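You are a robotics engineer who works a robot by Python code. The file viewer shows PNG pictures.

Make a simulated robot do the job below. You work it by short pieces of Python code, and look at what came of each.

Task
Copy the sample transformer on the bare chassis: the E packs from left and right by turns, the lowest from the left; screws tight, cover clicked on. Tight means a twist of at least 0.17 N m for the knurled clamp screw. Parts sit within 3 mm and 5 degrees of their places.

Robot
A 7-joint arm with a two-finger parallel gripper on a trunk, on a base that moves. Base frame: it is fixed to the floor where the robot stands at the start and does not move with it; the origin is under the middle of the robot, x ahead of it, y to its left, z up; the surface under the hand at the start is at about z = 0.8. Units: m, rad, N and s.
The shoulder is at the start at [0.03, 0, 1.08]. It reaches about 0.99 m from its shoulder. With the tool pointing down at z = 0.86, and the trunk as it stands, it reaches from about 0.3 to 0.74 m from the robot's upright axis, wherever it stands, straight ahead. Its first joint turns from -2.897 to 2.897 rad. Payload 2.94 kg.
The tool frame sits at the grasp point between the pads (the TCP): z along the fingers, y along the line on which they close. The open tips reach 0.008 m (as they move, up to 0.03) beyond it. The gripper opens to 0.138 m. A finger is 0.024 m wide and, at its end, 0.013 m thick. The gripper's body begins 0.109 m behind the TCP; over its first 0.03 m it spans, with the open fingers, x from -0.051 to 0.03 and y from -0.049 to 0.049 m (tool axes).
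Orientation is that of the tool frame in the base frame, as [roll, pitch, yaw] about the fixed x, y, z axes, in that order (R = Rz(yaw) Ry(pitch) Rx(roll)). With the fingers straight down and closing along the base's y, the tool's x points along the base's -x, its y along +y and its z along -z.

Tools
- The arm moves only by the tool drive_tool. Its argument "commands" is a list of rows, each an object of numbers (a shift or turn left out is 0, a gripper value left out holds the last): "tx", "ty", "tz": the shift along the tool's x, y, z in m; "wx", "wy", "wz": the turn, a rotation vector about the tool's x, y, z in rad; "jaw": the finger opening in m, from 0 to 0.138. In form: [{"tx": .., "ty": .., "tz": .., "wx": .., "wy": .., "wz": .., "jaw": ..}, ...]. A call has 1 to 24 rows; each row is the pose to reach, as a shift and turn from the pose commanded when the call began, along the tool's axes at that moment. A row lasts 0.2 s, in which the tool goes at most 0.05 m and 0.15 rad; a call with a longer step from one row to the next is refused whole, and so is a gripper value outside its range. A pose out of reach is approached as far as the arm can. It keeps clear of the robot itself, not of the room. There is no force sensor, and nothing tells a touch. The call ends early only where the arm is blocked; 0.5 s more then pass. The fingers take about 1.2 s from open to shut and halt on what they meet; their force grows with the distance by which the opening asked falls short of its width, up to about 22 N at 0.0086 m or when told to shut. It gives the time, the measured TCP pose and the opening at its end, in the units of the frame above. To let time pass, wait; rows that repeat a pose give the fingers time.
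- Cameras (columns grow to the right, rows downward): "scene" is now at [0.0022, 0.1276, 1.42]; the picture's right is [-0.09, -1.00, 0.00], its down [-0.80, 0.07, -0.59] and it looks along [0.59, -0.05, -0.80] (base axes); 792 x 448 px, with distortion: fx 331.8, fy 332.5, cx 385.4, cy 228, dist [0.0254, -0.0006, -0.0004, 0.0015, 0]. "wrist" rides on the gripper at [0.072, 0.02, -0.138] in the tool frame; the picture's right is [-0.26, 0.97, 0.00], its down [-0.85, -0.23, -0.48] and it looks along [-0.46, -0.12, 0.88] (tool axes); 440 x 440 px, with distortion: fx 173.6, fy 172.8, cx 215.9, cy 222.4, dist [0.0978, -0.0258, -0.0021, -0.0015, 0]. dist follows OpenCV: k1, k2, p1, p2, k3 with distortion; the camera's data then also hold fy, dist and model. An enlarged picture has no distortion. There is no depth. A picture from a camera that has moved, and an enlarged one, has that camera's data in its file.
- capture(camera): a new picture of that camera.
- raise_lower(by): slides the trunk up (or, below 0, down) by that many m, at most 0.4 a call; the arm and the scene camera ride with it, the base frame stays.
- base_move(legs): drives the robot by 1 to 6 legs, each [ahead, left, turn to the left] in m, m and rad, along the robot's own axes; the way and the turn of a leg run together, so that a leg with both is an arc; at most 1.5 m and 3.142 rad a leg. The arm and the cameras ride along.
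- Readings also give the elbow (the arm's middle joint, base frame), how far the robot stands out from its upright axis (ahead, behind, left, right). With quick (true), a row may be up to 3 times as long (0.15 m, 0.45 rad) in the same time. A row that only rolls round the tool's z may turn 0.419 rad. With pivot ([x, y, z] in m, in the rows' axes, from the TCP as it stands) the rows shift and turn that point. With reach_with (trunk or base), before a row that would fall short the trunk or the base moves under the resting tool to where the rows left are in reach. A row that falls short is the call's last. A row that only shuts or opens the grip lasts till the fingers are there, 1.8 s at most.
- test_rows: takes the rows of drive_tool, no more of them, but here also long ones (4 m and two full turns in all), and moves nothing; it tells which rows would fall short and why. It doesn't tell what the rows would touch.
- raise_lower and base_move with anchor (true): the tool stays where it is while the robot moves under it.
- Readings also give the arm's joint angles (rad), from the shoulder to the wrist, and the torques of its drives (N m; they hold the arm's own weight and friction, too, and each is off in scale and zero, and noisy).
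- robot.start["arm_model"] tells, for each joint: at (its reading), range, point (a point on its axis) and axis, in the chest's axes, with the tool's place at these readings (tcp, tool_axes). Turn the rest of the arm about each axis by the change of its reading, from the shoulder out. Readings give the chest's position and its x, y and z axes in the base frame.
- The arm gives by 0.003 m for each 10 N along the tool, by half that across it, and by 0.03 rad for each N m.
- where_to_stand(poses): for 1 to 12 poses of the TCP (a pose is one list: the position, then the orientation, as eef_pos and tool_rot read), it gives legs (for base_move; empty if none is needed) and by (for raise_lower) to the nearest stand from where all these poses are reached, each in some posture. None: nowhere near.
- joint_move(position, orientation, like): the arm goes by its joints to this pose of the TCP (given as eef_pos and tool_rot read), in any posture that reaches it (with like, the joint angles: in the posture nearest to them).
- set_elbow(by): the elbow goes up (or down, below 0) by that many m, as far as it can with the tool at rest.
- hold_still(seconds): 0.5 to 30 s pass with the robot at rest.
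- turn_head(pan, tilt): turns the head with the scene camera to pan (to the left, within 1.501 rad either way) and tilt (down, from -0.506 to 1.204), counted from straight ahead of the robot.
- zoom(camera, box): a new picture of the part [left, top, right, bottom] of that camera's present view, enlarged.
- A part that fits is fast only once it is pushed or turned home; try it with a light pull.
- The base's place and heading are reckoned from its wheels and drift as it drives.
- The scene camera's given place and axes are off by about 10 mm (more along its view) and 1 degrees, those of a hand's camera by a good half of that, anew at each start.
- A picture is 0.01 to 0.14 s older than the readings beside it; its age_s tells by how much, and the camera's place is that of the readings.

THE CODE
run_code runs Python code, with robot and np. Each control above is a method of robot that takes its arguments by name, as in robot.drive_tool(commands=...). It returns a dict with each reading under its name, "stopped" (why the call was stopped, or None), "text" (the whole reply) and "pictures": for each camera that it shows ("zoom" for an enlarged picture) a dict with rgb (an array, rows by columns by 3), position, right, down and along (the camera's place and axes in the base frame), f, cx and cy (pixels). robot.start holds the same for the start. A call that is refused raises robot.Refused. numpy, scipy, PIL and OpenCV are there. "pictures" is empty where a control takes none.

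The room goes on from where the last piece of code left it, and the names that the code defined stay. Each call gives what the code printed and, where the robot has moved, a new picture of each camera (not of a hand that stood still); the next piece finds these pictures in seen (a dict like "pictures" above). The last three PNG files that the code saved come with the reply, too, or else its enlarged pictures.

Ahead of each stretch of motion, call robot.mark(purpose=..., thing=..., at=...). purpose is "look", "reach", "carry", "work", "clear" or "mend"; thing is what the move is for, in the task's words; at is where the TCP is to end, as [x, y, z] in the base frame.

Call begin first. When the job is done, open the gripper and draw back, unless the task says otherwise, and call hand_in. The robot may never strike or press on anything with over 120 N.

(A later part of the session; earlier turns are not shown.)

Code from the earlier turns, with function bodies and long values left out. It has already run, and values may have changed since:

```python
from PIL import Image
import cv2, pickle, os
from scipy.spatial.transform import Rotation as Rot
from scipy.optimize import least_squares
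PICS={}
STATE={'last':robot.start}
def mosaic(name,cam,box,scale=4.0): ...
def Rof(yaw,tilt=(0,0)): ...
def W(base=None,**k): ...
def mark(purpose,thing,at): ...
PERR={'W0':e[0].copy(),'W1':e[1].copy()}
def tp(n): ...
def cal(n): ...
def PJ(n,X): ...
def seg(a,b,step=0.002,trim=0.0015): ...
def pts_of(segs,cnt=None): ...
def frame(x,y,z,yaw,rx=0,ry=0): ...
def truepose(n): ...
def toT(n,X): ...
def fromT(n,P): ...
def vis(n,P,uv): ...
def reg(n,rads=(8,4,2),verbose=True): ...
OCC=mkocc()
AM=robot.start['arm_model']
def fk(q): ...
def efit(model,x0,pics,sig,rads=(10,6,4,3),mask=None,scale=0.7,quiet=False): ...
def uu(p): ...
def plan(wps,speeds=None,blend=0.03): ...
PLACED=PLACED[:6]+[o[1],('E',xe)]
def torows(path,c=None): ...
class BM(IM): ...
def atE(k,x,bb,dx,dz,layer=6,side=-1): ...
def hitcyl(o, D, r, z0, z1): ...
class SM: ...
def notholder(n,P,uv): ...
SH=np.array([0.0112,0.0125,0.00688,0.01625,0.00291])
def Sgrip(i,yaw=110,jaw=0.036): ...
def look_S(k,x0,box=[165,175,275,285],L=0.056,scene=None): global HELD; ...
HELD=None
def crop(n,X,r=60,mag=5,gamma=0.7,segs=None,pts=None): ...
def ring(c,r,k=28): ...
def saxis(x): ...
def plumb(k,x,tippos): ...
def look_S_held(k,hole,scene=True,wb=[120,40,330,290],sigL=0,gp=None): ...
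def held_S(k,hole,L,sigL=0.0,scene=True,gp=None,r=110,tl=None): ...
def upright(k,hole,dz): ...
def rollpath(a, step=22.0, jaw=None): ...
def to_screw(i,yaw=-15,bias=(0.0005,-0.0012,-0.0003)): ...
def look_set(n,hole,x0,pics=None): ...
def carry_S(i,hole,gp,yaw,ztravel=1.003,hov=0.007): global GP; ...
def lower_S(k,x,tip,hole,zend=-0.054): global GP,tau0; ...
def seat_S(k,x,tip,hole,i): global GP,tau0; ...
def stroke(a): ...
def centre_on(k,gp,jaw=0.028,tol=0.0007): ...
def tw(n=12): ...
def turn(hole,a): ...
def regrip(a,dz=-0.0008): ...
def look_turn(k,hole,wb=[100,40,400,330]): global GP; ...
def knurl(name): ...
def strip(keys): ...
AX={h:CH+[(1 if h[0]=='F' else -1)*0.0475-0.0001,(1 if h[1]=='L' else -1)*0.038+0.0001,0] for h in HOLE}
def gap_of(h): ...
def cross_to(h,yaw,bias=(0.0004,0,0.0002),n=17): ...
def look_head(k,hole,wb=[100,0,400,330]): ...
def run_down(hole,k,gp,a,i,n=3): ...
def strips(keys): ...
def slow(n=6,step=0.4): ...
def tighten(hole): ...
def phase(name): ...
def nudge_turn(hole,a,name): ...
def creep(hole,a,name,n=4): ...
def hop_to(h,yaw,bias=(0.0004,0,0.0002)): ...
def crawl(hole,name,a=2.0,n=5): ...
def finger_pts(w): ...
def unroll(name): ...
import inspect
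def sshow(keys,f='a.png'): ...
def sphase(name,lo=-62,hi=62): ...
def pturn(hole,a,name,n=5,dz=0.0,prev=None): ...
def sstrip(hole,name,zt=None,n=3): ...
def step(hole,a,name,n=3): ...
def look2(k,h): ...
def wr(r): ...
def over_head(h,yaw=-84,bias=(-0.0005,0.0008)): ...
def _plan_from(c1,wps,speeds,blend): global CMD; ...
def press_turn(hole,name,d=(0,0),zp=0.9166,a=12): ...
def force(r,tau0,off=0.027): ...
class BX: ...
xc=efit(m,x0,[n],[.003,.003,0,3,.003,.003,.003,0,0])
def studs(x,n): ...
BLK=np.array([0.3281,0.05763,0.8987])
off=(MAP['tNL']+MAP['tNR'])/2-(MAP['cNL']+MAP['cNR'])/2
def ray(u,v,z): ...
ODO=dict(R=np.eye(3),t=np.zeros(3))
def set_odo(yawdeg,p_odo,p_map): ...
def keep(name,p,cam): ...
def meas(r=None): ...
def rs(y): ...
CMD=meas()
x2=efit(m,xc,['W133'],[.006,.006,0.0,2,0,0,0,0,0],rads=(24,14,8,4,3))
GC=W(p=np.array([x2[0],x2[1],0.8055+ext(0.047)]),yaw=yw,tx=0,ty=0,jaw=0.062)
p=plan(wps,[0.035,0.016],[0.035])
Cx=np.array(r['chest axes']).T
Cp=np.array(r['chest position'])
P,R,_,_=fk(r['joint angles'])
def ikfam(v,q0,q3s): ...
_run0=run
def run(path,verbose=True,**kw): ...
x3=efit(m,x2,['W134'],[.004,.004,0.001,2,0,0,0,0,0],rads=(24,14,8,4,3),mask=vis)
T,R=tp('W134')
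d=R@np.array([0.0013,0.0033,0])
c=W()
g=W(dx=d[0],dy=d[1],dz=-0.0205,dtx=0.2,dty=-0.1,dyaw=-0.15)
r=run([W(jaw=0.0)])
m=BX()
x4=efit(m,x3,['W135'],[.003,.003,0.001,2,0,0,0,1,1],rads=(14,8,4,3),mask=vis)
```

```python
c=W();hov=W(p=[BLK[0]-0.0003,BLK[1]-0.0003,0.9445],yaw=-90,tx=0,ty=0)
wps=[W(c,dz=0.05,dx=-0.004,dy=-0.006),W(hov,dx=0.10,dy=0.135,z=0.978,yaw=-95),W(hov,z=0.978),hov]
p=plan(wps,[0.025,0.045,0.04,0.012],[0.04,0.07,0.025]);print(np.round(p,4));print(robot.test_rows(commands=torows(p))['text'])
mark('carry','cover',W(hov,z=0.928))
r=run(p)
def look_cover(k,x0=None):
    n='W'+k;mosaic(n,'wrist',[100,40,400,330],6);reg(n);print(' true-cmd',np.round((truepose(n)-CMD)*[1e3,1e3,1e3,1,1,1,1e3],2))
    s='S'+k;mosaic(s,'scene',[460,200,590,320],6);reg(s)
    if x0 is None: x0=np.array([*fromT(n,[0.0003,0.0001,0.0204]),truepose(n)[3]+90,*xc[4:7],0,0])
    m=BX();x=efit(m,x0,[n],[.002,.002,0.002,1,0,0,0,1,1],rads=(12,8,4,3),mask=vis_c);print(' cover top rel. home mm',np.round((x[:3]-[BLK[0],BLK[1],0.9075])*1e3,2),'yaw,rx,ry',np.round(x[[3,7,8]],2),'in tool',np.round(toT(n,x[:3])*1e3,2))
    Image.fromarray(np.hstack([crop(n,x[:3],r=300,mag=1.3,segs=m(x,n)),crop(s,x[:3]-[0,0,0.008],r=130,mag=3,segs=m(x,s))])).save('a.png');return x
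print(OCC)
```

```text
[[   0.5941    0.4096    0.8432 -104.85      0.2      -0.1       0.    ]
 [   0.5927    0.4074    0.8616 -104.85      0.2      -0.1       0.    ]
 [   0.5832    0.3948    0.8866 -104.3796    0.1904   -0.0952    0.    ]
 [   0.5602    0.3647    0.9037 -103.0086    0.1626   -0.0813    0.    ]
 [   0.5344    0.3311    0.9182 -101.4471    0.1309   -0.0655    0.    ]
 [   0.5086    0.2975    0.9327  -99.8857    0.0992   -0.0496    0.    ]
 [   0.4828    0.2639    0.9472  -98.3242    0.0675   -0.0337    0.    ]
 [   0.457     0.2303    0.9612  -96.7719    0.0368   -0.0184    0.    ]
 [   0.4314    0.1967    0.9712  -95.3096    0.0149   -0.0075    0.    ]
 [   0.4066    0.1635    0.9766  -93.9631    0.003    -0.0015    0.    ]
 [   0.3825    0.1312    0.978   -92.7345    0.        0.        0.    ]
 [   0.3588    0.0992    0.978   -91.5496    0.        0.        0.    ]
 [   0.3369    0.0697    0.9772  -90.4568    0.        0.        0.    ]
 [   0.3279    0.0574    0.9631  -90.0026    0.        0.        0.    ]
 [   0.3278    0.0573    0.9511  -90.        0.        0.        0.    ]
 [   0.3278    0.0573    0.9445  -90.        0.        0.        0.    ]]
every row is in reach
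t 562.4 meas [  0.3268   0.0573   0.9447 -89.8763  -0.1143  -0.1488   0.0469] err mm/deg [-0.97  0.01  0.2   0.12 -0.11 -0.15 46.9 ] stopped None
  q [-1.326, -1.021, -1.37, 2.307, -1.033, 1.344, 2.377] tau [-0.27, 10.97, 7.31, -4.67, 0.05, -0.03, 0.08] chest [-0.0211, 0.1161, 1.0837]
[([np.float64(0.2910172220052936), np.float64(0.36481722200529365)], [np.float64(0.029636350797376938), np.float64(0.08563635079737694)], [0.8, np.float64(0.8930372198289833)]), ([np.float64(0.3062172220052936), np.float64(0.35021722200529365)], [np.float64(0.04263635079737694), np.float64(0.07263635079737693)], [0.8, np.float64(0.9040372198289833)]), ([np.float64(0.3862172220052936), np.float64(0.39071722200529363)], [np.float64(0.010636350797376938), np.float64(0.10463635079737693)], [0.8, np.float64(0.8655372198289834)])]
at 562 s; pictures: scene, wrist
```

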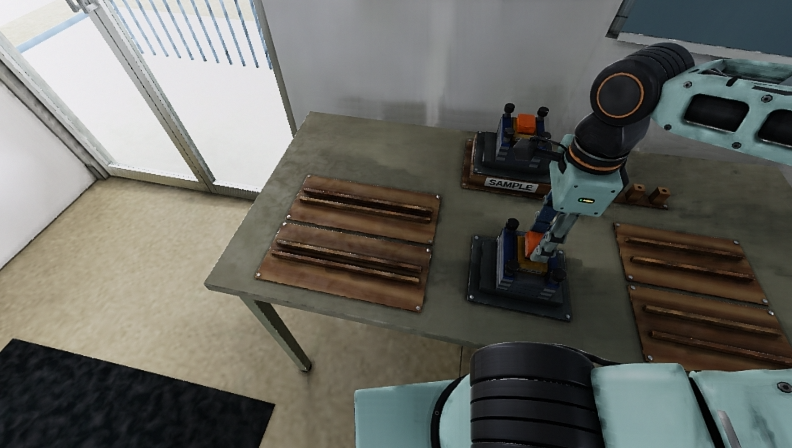

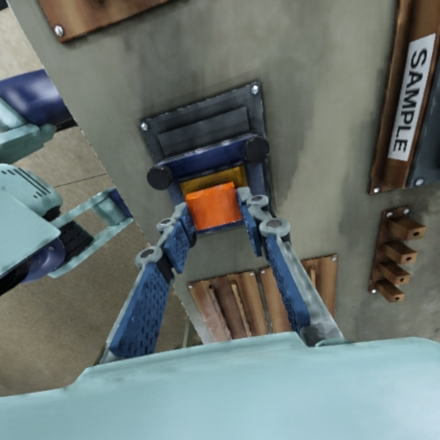

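```python
OCC_save=list(OCC)
def vis_c(n,P,uv):
    OCC[:]=[]
    try: return vis(n,P,uv)
    finally: OCC[:]=OCC_save
x5=look_cover('136');print(HELD)
m=BX();x6=efit(m,x5,['W136','S136'],[.002,.002,0.002,1,.0004,.0004,.0004,1,1],rads=(6,4,3,2),mask=vis_c);print(np.round((x6[:3]-[BLK[0],BLK[1],0.9075])*1e3,2),np.round(x6[3:]*[1,1e3,1e3,1e3,1,1],2))
# heads, as a check of the registration
for n in('W136','S136'):
    for h in('NL','FL'):
        mm=SM();xx=efit(mm,np.array([*AX[h][:2],0.9097,0,0,*SH,0.0]),[n],[.002,.002,0,0,0,0,0,0,0,0,0],rads=(8,5,3,2),mask=vis_c,quiet=True);print(n,h,np.round((xx[:2]-AX[h][:2])*1e3,2))
```

```text
reg W136 [-0.47 -1.25 -0.09 -0.51  0.6  -1.34] edges 95 / 95 bolts ['cFL', 'cNL', 'sNR', 'i1', 'i5', 'k2', 'i8'] [-6.9  1.4 -6.1  0.3 -9.1  1.  -6.7 -0.3 -5.1 -0.  -8.4  0.3 -4.7  0.1]
 true-cmd [-0.96 -0.41  0.66 -0.02 -0.15 -0.12 46.9 ]
 reg S136 [-0.03 -0.23 -0.08 -0.11  0.45 -0.13] edges 178 / 190 bolts ['cFL', 'cFR', 'cNL'] [-0.4 -0.3 -0.6  0.7 -0.3  0.2]
  fit [('W136', 90, 88, 0.13)]
 cover top rel. home mm [-1.08 -0.47 17.53] yaw,rx,ry [ 0.01 -0.17  0.13] in tool [ 0.29  0.15 20.13]
None
  fit [('W136', 88, 87, 0.09), ('S136', 45, 42, 0.32)]
[-1.39 -1.5  15.05] [ 0.11 47.86 35.77 15.77 -0.48 -0.02]
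W136 NL [ 1.65 -0.11]
W136 FL [ 1.54 -0.44]
S136 NL [0.14 0.17]
S136 FL [-0.18  0.08]
at 562 s; pictures: a.png
```

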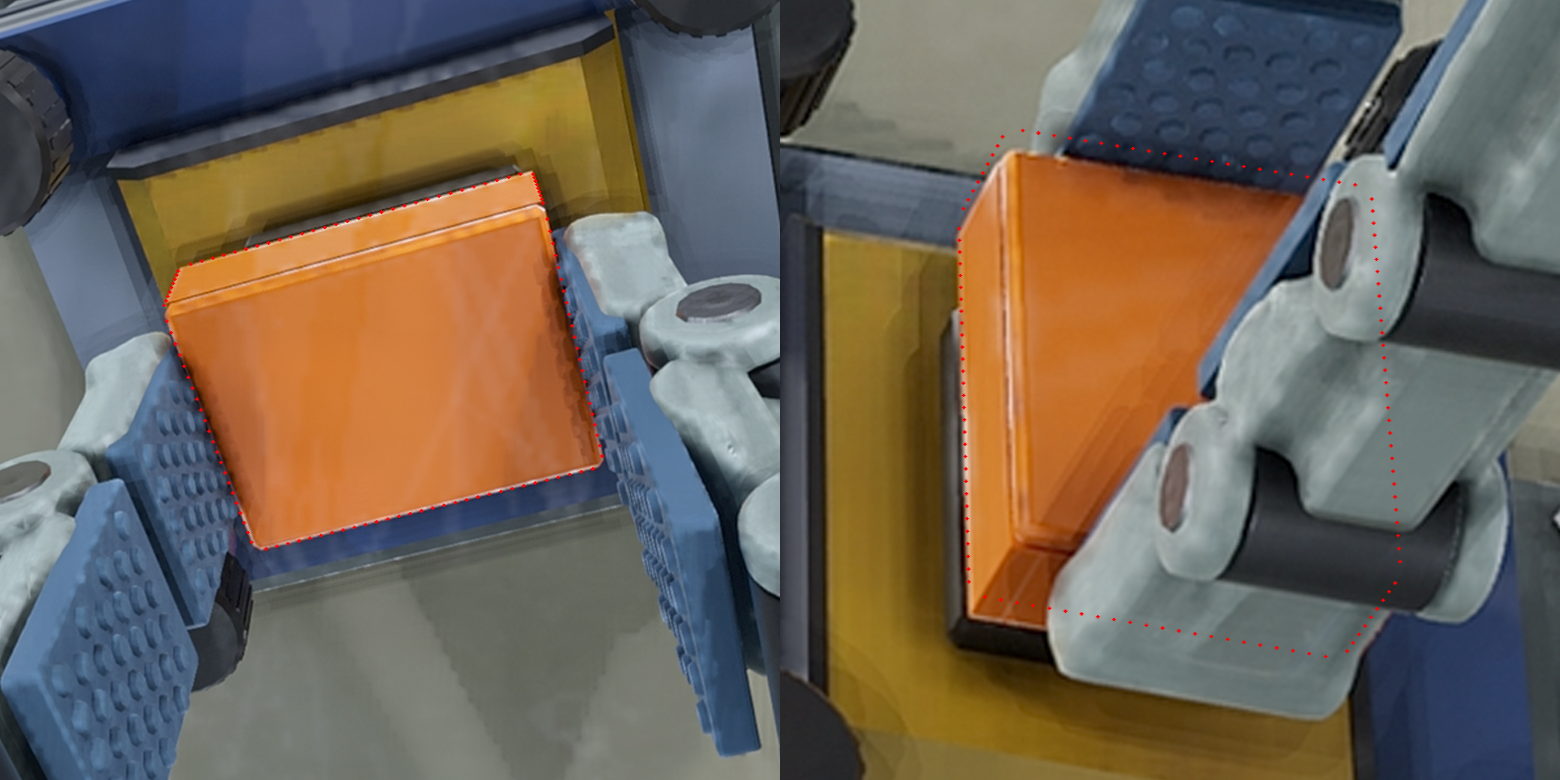

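```python
src=inspect.getsource(reg).replace('def reg(n,rads=(8,4,2),verbose=True):','def reg(n,rads=(16,8,4,2),verbose=True):').replace('sg=np.array([0.0007]*3+[0.0012]*3)','sg=np.array([0.003,0.003,0.0015]+[0.002]*3)').replace("c=max(0.7,rad/4)","c=max(0.7,rad/4);b=b/max(1,rad/2)")
exec(src)
for n in('W136','S136'): reg(n)
for n in('W136','S136'):
    for h in('NL','FL'):
        mm=SM();xx=efit(mm,np.array([*AX[h][:2],0.9097,0,0,*SH,0.0]),[n],[.002,.002,0,0,0,0,0,0,0,0,0],rads=(8,5,3,2),mask=vis_c,quiet=True);print(n,h,np.round((xx[:2]-AX[h][:2])*1e3,2))
n,s='W136','S136';print(' true-cmd',np.round((truepose(n)-CMD)*[1e3,1e3,1e3,1,1,1,1e3],2))
x0=np.array([*fromT(n,[0.0003,0.0001,0.0204]),truepose(n)[3]+90,*xc[4:7],0,0])
m=BX();x5=efit(m,x0,[n],[.002,.002,0.002,1,0,0,0,1,1],rads=(12,8,4,3),mask=vis_c);print(np.round((x5[:3]-[BLK[0],BLK[1],0.9075])*1e3,2),np.round(x5[[3,7,8]],2))
m=BX();x6=efit(m,x5,[n,s],[.002,.002,0.002,1,.0004,.0004,.0004,1,1],rads=(6,4,3,2),mask=vis_c);print(np.round((x6[:3]-[BLK[0],BLK[1],0.9075])*1e3,2),np.round(x6[3:]*[1,1e3,1e3,1e3,1,1],2),'in tool',np.round(toT(n,x6[:3])*1e3,2))
mb=BX();xbb=np.array([BLK[0],BLK[1],0.8987,0,0.040,0.028,0.006,0,0])
Image.fromarray(np.hstack([crop(n,x6[:3],r=300,mag=1.3,segs=m(x6,n),pts=pts_of(mb(xbb,n))[0]),crop(s,x6[:3]-[0,0,0.008],r=130,mag=3,segs=m(x6,s),pts=pts_of(mb(xbb,s))[0])])).save('a.png')
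```

```text
reg W136 [-1.88 -1.34 -0.33  0.41  2.15 -1.47] edges 95 / 96 bolts ['cFL', 'cNL', 'sNR', 'i1', 'i5', 'k2', 'i8'] [-0.6 -0.6 -0.6 -1.3 -1.2  0.3  0.1  0.1  0.3  0.1 -0.3  0.2  0.  -0.1]
 reg S136 [ 0.08 -0.57  0.08  0.32  0.7   0.09] edges 178 / 189 bolts ['cFL', 'cFR', 'cNL'] [-0.4 -0.3 -0.4  0.6 -0.4  0.2]
W136 NL [ 0.24 -0.13]
W136 FL [ 0.08 -0.43]
S136 NL [0.16 0.13]
S136 FL [-0.17  0.06]
 true-cmd [-2.38 -0.5   0.42 -0.03 -0.1  -0.03 46.9 ]
  fit [('W136', 90, 88, 0.12)]
[-2.52 -0.54 17.3 ] [ 0.01 -0.14  0.21]
  fit [('W136', 89, 88, 0.1), ('S136', 47, 44, 0.33)]
[-2.64 -0.86 16.32] [ 0.19 47.42 35.47 15.51 -0.64 -0.05] in tool [-0.02  0.02 21.11]
at 562 s; pictures: a.png
```

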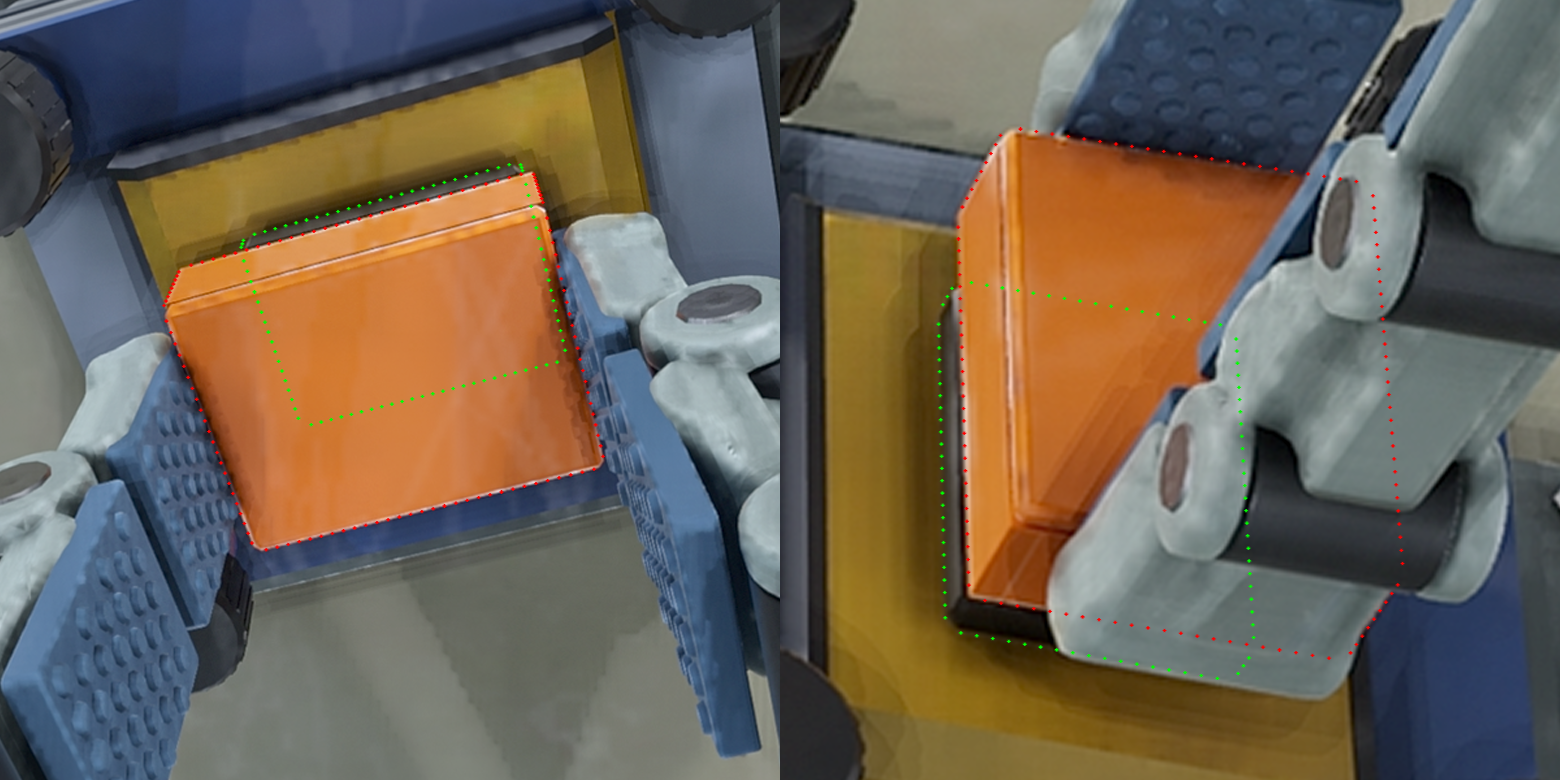

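```python
xc[4:7]=[0.0474,0.0354,0.0155]
c=W();g=W(dx=0.0026,dy=0.0008,dz=-0.008,dtx=0.2)
r=run([W(c,dx=0.0017,dy=0.0005,dz=-0.002,dtx=0.1),W(g,dz=0.0025),g]);TAU0=np.array(r['joint torques'])
def look_cover(k,top=0.0211,x0=None):
    n='W'+k;mosaic(n,'wrist',[100,40,400,330],6);reg(n,verbose=False);print(' true-cmd',np.round((truepose(n)-CMD)*[1e3,1e3,1e3,1,1,1,1e3],2))
    s='S'+k;mosaic(s,'scene',[460,200,590,320],6);reg(s,verbose=False)
    if x0 is None: x0=np.array([*fromT(n,[0.0,0.0,top]),truepose(n)[3]+90,*xc[4:7],0,0])
    m=BX();x=efit(m,x0,[n,s],[.002,.002,0.002,1,0,0,0,1,1],rads=(12,8,4,3,2),mask=vis_c);print(' cover top rel. home mm',np.round((x[:3]-[BLK[0],BLK[1],0.9075])*1e3,2),'yaw,rx,ry',np.round(x[[3,7,8]],2),'in tool',np.round(toT(n,x[:3])*1e3,2))
    Image.fromarray(np.hstack([crop(n,x[:3],r=300,mag=1.3,segs=m(x,n)),crop(s,x[:3]-[0,0,0.008],r=130,mag=3,segs=m(x,s))])).save('a.png');return x
x7=look_cover('137')
```

```text
t 563.3 meas [  0.3293   0.0589   0.9377 -89.9909  -0.1146  -0.1486   0.0469] err mm/deg [-1.08  0.73  1.2   0.01 -0.31 -0.15 46.9 ] stopped None
  q [-1.34, -1.021, -1.396, 2.307, -1.049, 1.326, 2.382] tau [-0.51, 10.71, 7.14, -4.67, 0.01, -0.04, 0.06] chest [-0.0211, 0.1161, 1.0836]
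 true-cmd [-2.44 -0.73  1.13 -0.09 -0.28 -0.02 46.9 ]
  fit [('W137', 89, 89, 0.13), ('S137', 47, 46, 0.31)]
 cover top rel. home mm [-0.1  -0.21  9.15] yaw,rx,ry [ 0.13 -0.66 -0.03] in tool [ 0.05  0.03 20.98]
at 563 s; pictures: scene, wrist, a.png
```

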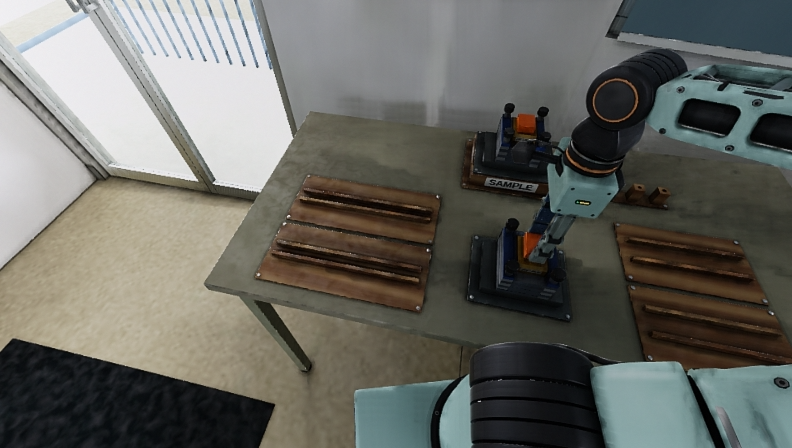

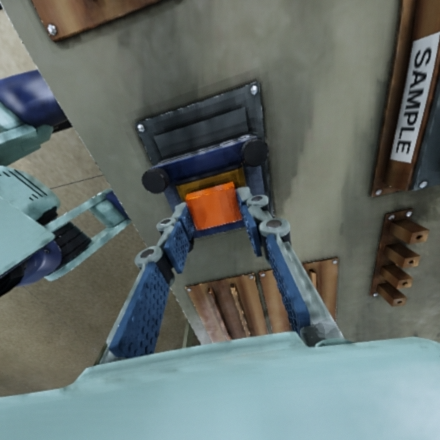

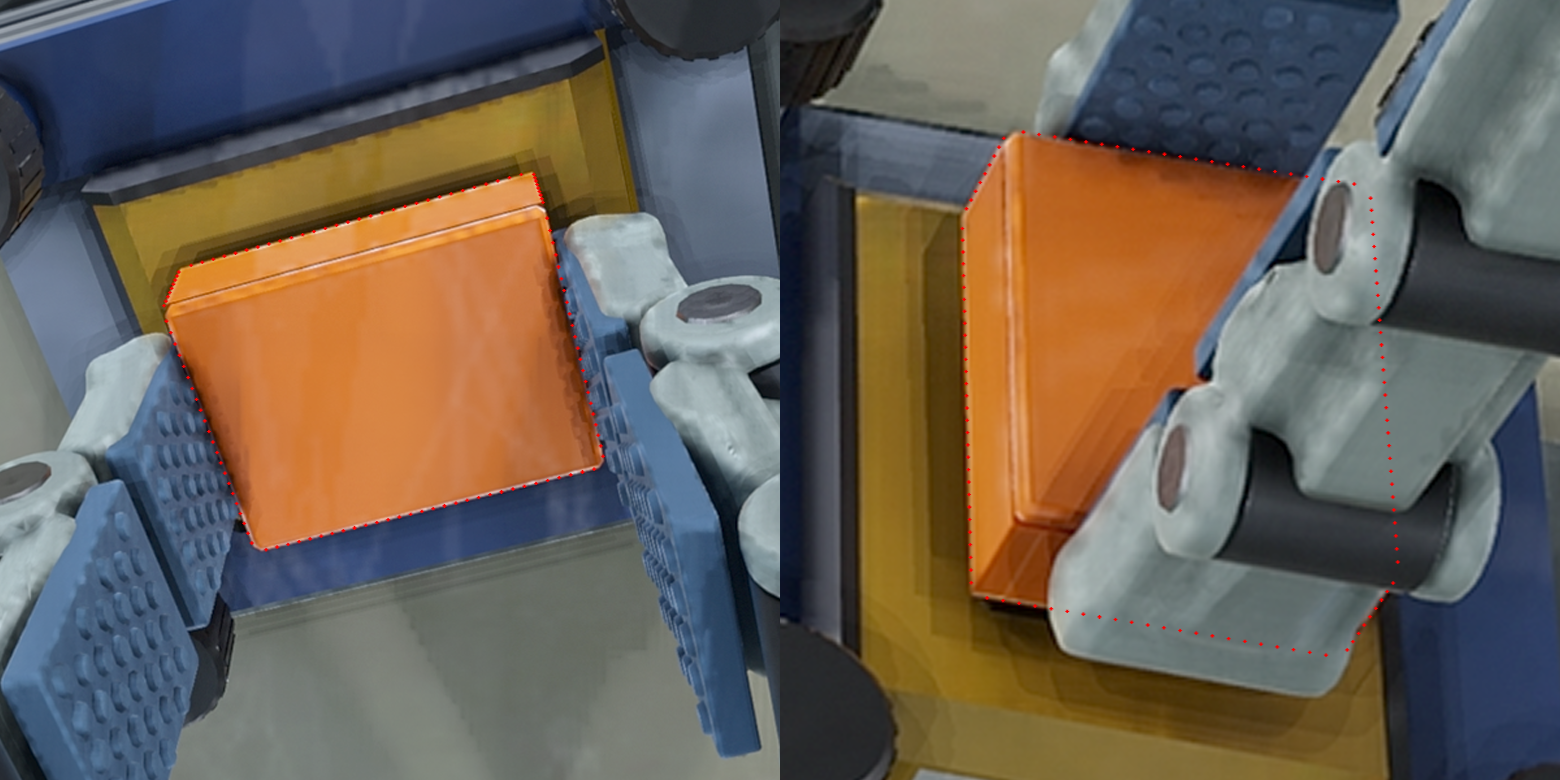

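```python
c=W();g=W(dz=-0.0140,dy=0.0002,dtx=0.2)
mark('work','cover',W(dz=-0.0092))
r=run([c+(g-c)*s for s in(0.15,0.35,0.55,0.72,0.87,1.0)]);print(force(r,TAU0))
x8=look_cover('138',top=0.0205)
```

```text
t 564.6 meas [  0.3288   0.0581   0.9277 -90.0496   0.4581  -0.3208   0.0469] err mm/deg [-1.57 -0.28  5.2  -0.05  0.06 -0.32 46.9 ] stopped None
  q [-1.347, -1.04, -1.421, 2.314, -1.073, 1.316, 2.389] tau [-0.71, 10.39, 2.84, -3.01, -0.61, -0.13, 0.01] chest [-0.0207, 0.1176, 1.0842]
[  1.2644  -1.7158 -15.2843]
 true-cmd [-2.28 -0.79  7.06 -0.07 -0.02 -0.08 46.9 ]
  fit [('W138', 89, 89, 0.12), ('S138', 47, 44, 0.46)]
 cover top rel. home mm [0.08 0.12 1.13] yaw,rx,ry [ 0.15 -0.34 -0.01] in tool [ 0.06  0.03 20.93]
at 565 s; pictures: scene, wrist, a.png
```

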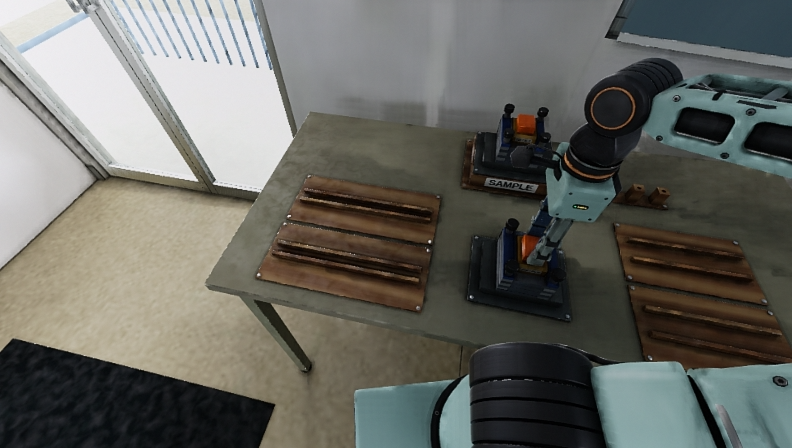

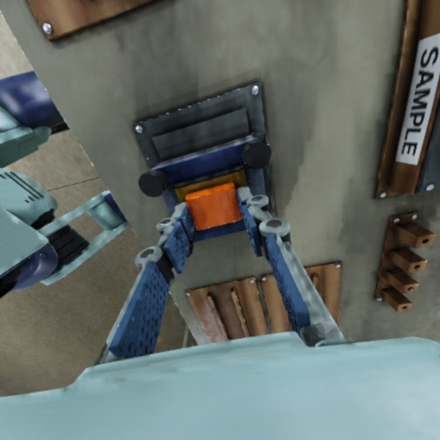

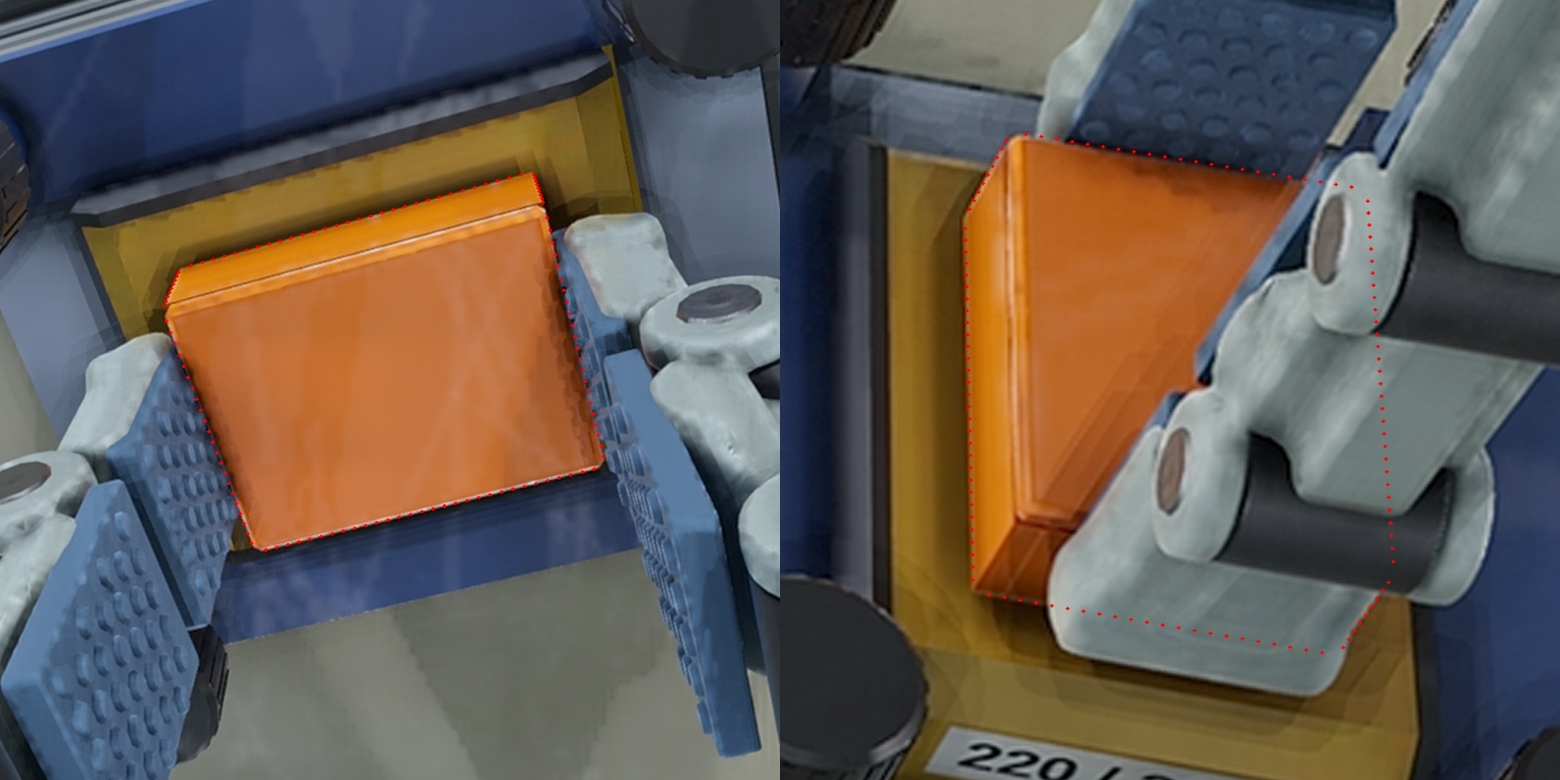

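```python
c=W();r=run([W(c,dz=-0.002),W(c,dz=-0.004),W(c,dz=-0.005)]);print(force(r,TAU0))
x9=look_cover('139',top=0.0205)
```

```text
t 565.5 meas [  0.3289   0.0582   0.9261 -89.9909   0.4011   0.034    0.0469] err mm/deg [-1.47 -0.18  8.6   0.01  0.    0.03 46.9 ] stopped None
  q [-1.354, -1.04, -1.433, 2.313, -1.077, 1.311, 2.388] tau [-0.92, 8.73, 1.49, -2.37, -0.85, -0.7, 0.05] chest [-0.0215, 0.1178, 1.0851]
[  3.2787  -1.3899 -22.8992]
 true-cmd [-2.16 -0.68  9.3   0.02 -0.03  0.11 46.9 ]
  fit [('W139', 89, 89, 0.11), ('S139', 47, 46, 0.4)]
 cover top rel. home mm [0.1  0.15 1.04] yaw,rx,ry [ 0.07 -0.36  0.01] in tool [ 0.01 -0.   18.26]
at 566 s; pictures: scene, wrist, a.png
```

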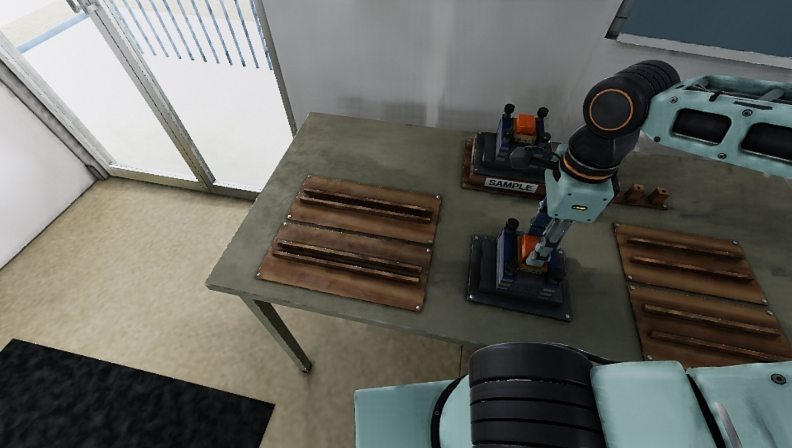

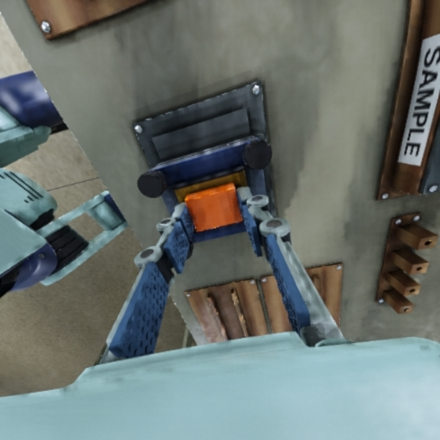

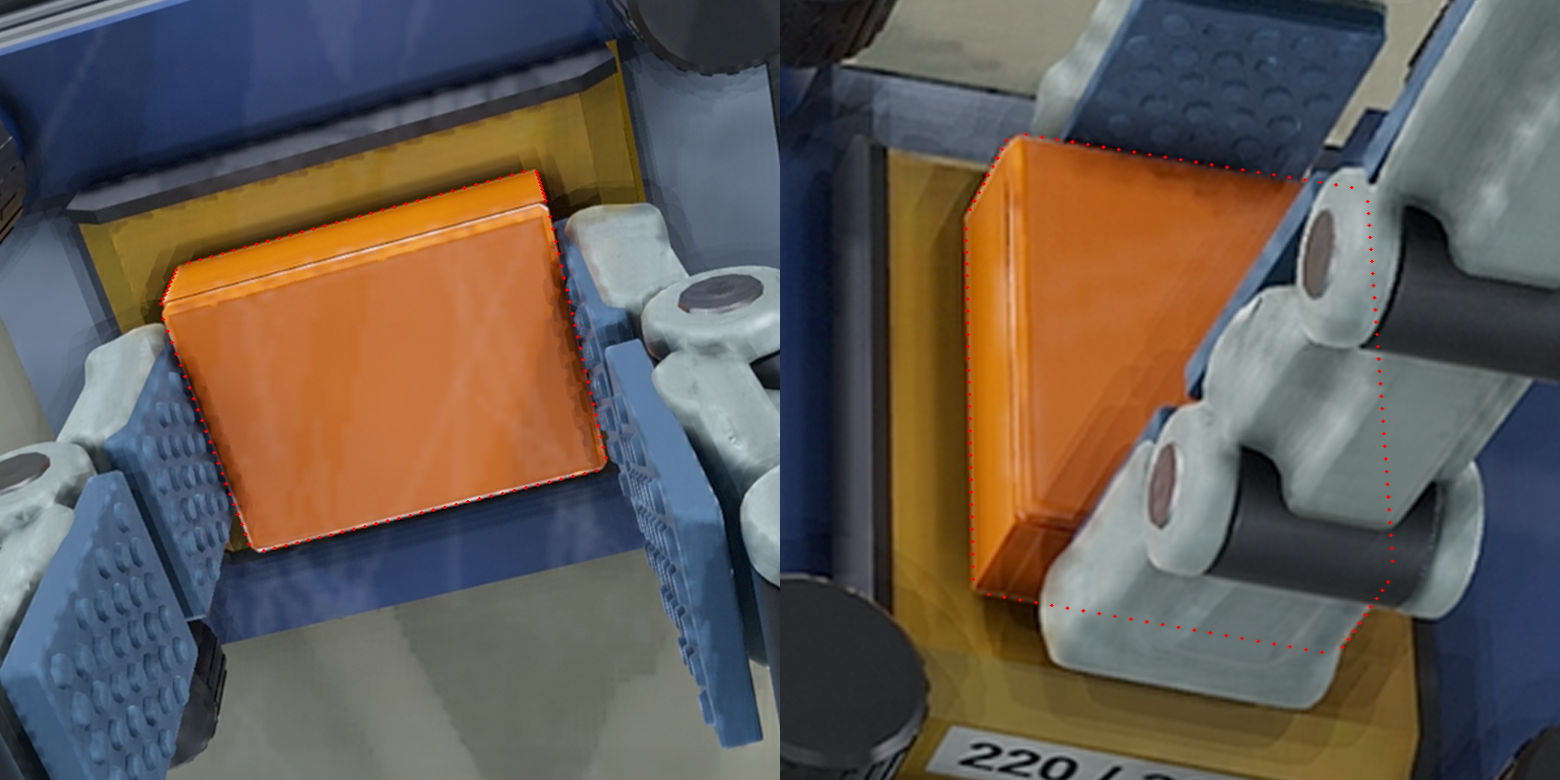

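```python
c=W();mark('work','cover',W(dz=0.009))
r=run([W(c,dz=0.0035),W(c,dz=0.0075),W(c,dz=0.0100),W(c,dz=0.0110)]);print(force(r,TAU0))
x10=look_cover('140',top=0.0183)
```

```text
t 566.8 meas [  0.3279   0.0573   0.9293 -90.0486   0.401   -0.0916   0.0469] err mm/deg [-2.47 -0.98  0.8  -0.05  0.   -0.09 46.9 ] stopped None
  q [-1.342, -1.031, -1.417, 2.316, -1.065, 1.311, 2.384] tau [-0.17, 11.69, 7.13, -4.66, 0.13, 0.07, 0.07] chest [-0.0204, 0.1191, 1.0839]
[-0.7719 -0.2196  1.3947]
 true-cmd [-3.15 -0.78  1.95 -0.06 -0.   -0.02 46.9 ]
  fit [('W140', 89, 89, 0.09), ('S140', 47, 46, 0.44)]
 cover top rel. home mm [-0.83  0.08  4.67] yaw,rx,ry [ 0.02 -0.36 -0.18] in tool [ 0.03  0.02 18.28]
at 567 s; pictures: scene, wrist, a.png
```

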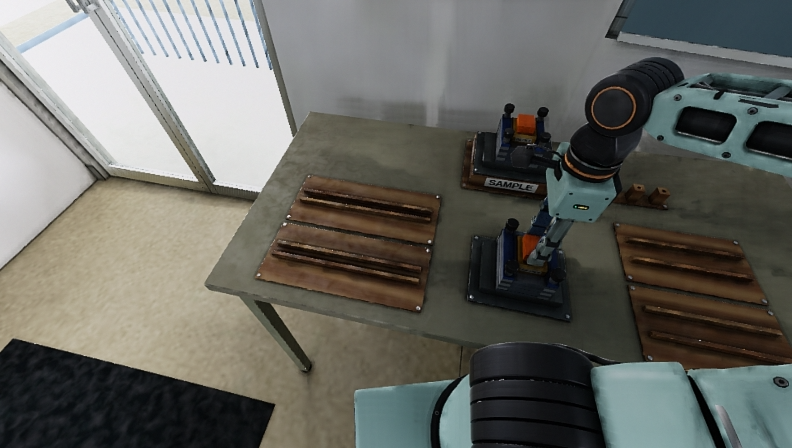

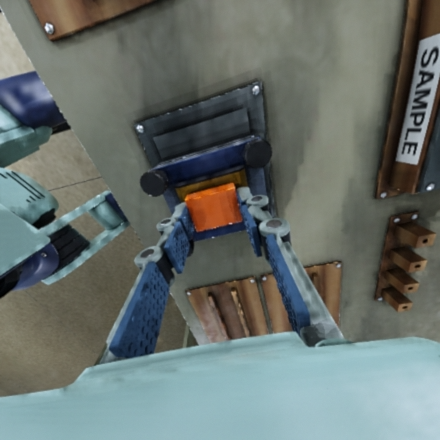

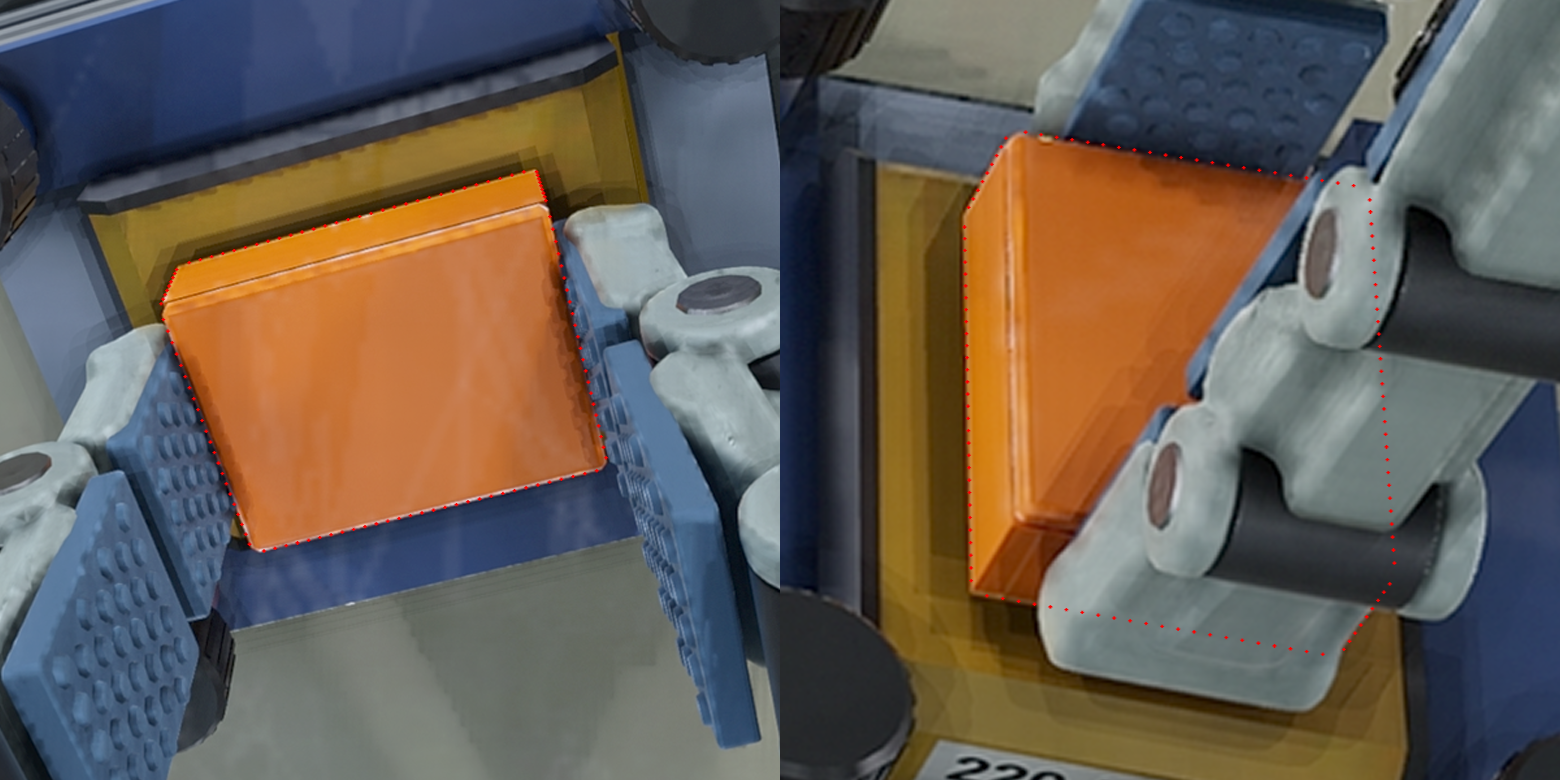

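```python
def rim(x,n):
    F=frame(x[0],x[1],x[2],x[3]);a,b=0.0237,0.0177;C,_=cal(n);out=[]
    if C[0]<x[0]-a: out.append(seg(F(-a,-b,0),F(-a,b,0),0.001,0.002))
    if C[1]>x[1]+b+0.02: out.append(seg(F(-a,b,0),F(a,b,0),0.001,0.002))
    return out
ims=[]
for n in('S130s','S56c'):
    cs=np.array([0.6495,0.0773]);xs=efit(rim,[*cs,0.893+off[2],0],[n],[0,0,.003,0],rads=(6,4,3,2));print(n,'rim z (own frame)',xs[2]-off[2])
    ims.append(crop(n,[cs[0]-0.025,cs[1],0.897+off[2]],r=64,mag=6,segs=rim(xs,n)))
for n in('S139','W139'):
    xs=efit(rim,[x9[0],x9[1],0.893,0],[n],[0,0,.003,0],rads=(6,4,3,2),mask=vis_c);print(n,'rim z',xs[2])
Image.fromarray(np.hstack(ims)).save('a.png')
print([ (k,np.round(v,4)) for k,v in PLACED if k not in('E','I')])
# wrist views of the sample
for n in PICS:
    if PICS[n]['cam']=='wrist' and not n.startswith('k_'):
        try:
            X=np.array([0.6495,0.0773,0.947]);C,Rc=cal(n);uv=PJ(n,X)[0];h_,w_=PICS[n]['rgb'].shape[:2];d=(X-C)@Rc[:,2]
            if d>0 and 40<uv[0]<w_-40 and 40<uv[1]<h_-40:
                px=PICS[n]['rgb'][int(uv[1]),int(uv[0])].astype(int)
                if px[0]>1.5*px[1] and px[0]>100: print(n,np.round(C,3),round(d,3),round(PICS[n]['f']/d/1000,2),'px/mm')
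        except Exception as e: pass
```

```text
fit [('S130s', 76, 76, 0.23)]
S130s rim z (own frame) 0.892089689887664
  fit [('S56c', 76, 76, 0.06)]
S56c rim z (own frame) 0.89207291918858
  fit [('S139', 49, 49, 0.1)]
S139 rim z 0.892835015741159
  fit [('W139', 44, 44, 0.04)]
W139 rim z 0.8933208015638963
[]
w0 [0.375 0.009 1.306] 0.433 0.4 px/mm
w_sam [0.375 0.009 1.306] 0.433 1.86 px/mm
W0 [0.376 0.009 1.305] 0.432 2.01 px/mm
W1 [0.584 0.359 1.078] 0.22 3.95 px/mm
at 567 s; pictures: a.png
```

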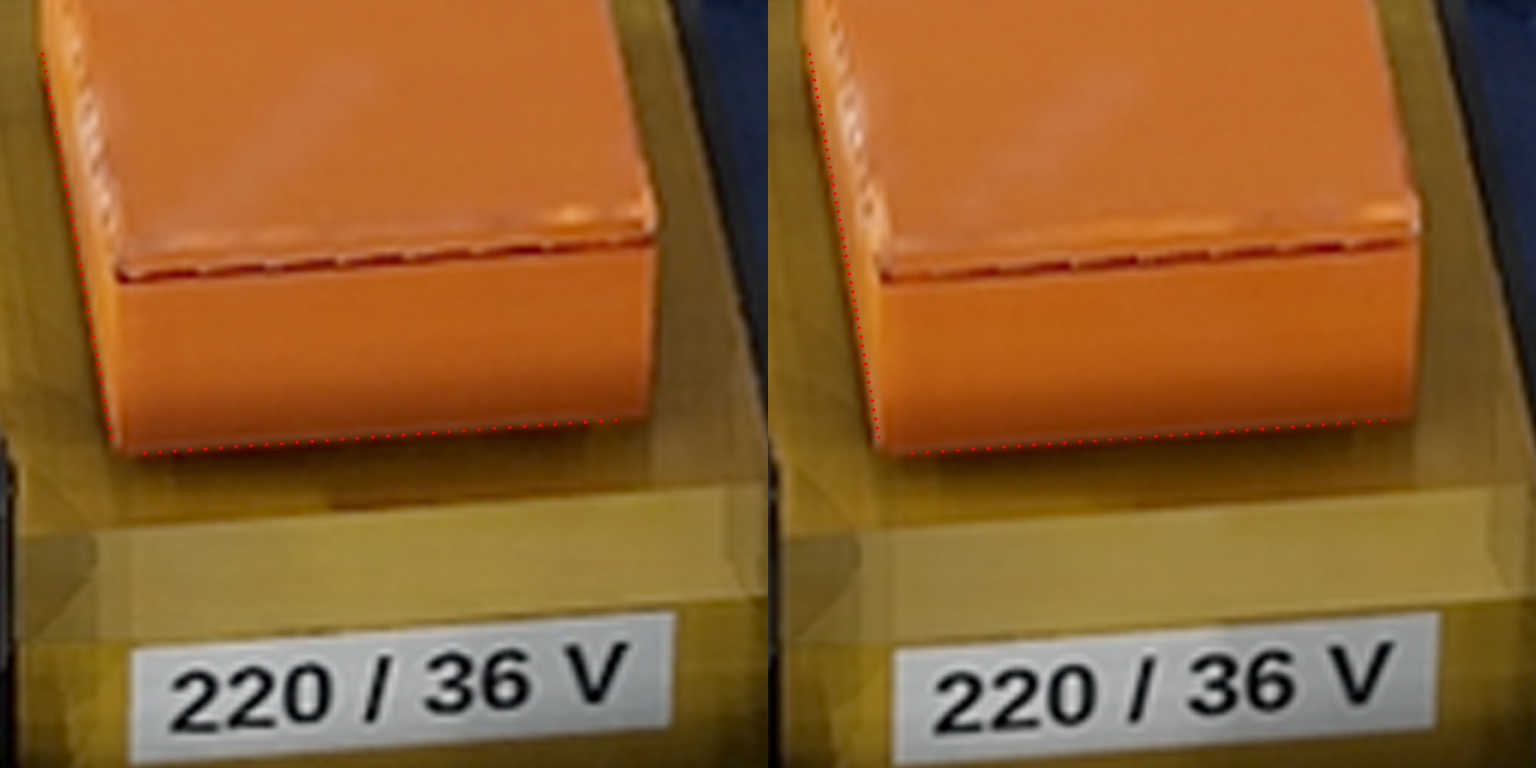

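```python
def coilm(x,n):
    # x: cx,cy,ztop,half length of the flat top,chamfer
    F=frame(x[0],x[1],x[2],0);a=x[3];c=x[4];w=0.020;C,_=cal(n);out=[]
    out.append(seg(F(-a,-w,0),F(-a,w,0),0.001,0.001));out.append(seg(F(-a-c,-w,-c),F(-a-c,w,-c),0.001,0.001))
    if n[0]=='W' or n in('S118','S119'): out.append(seg(F(a,-w,0),F(a,w,0),0.001,0.001))
    return out
pics=['W118','W126','W128','W116','S118']
xq=efit(coilm,[BLK[0],BLK[1],0.893,0.031,0.0055],pics,[.001,0,.002,.003,.003],rads=(14,8,5,3));print(np.round(xq*1e3,2))
ims=[cv2.resize(crop(q,[BLK[0],BLK[1],0.893],r=260 if q[0]=='W' else 130,mag=2,segs=coilm(xq,q)),(520,520),interpolation=cv2.INTER_AREA) for q in pics]
n='S130s';x0=xq.copy();x0[:2]=[0.6495,0.0773];x0[2]+=off[2]
xs=efit(coilm,x0,[n],[0,0,.003,0,0],rads=(6,4,3,2));print('sample coil top, own frame',xs[2]-off[2])
ims.append(cv2.resize(crop(n,xs[:3],r=90,mag=4,segs=coilm(xs,n)),(520,520),interpolation=cv2.INTER_AREA))
Image.fromarray(np.vstack([np.hstack(ims[:3]),np.hstack(ims[3:])])).save('a.png')
```

```text
fit [('W118', 117, 116, 0.09), ('W126', 117, 115, 0.1), ('W128', 117, 117, 0.09), ('W116', 116, 116, 0.09), ('S118', 117, 95, 0.69)]
[328.09  57.63 892.07  30.92   5.12]
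  fit [('S130s', 78, 74, 0.61)]
sample coil top, own frame 0.8913398182695182
at 567 s; pictures: a.png
```

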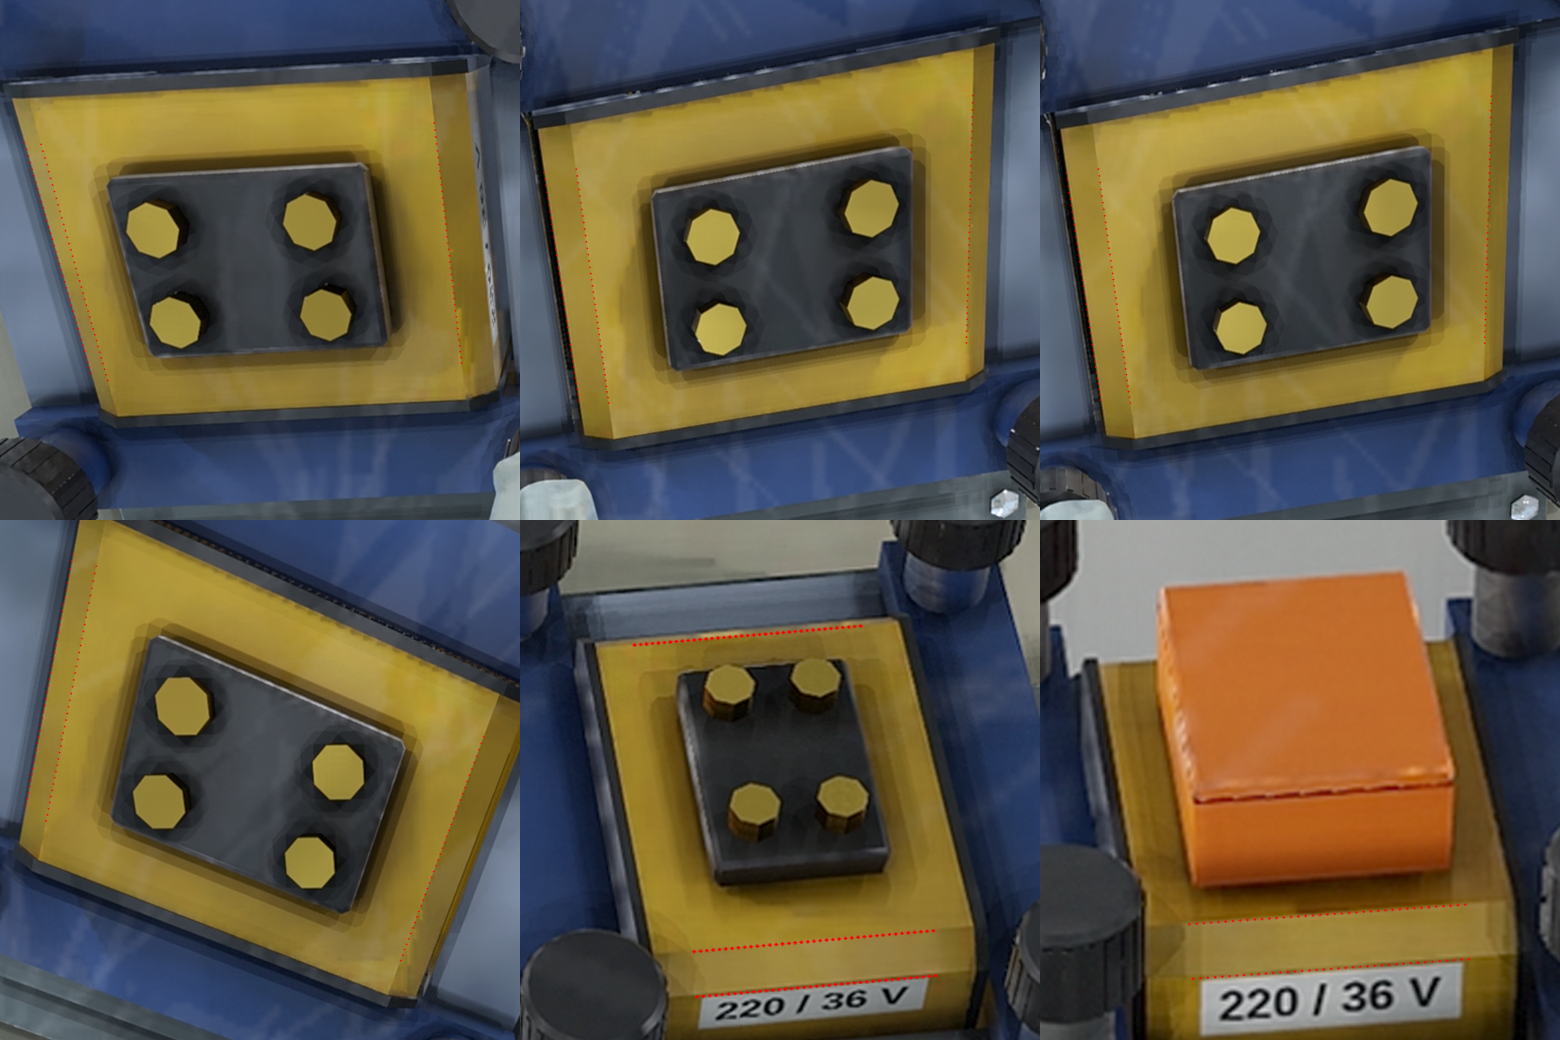

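```python
c=W();print(c)
mark('work','cover',W(z=0.9257))
zs=[0.9335,0.942,0.9465,0.943,0.936,0.9305,0.9265,0.923,0.920,0.9178,0.9168]
r=run([W(c,z=z) for z in zs]);print(force(r,TAU0))
x11=look_cover('141',top=0.018)
```

```text
[  0.3304   0.0583   0.9285 -90.       0.4      0.       0.    ]
t 569.2 meas [  0.3281   0.0583   0.9246 -90.0482   0.2865   0.0337   0.0469] err mm/deg [-2.28  0.02  7.8  -0.05 -0.11  0.03 46.9 ] stopped None
  q [-1.354, -1.038, -1.431, 2.314, -1.077, 1.311, 2.391] tau [-1.62, 9.02, 1.49, -1.81, -0.35, -0.97, 0.03] chest [-0.0212, 0.1178, 1.0836]
[  3.1993   0.3662 -23.0028]
 true-cmd [-2.4  -0.79  9.34 -0.1  -0.13  0.08 46.9 ]
  fit [('W141', 89, 89, 0.1), ('S141', 47, 43, 0.31)]
 cover top rel. home mm [-0.13 -0.05  1.  ] yaw,rx,ry [-0.06 -0.31  0.  ] in tool [-0.05 -0.01 17.64]
at 569 s; pictures: scene, wrist, a.png
```

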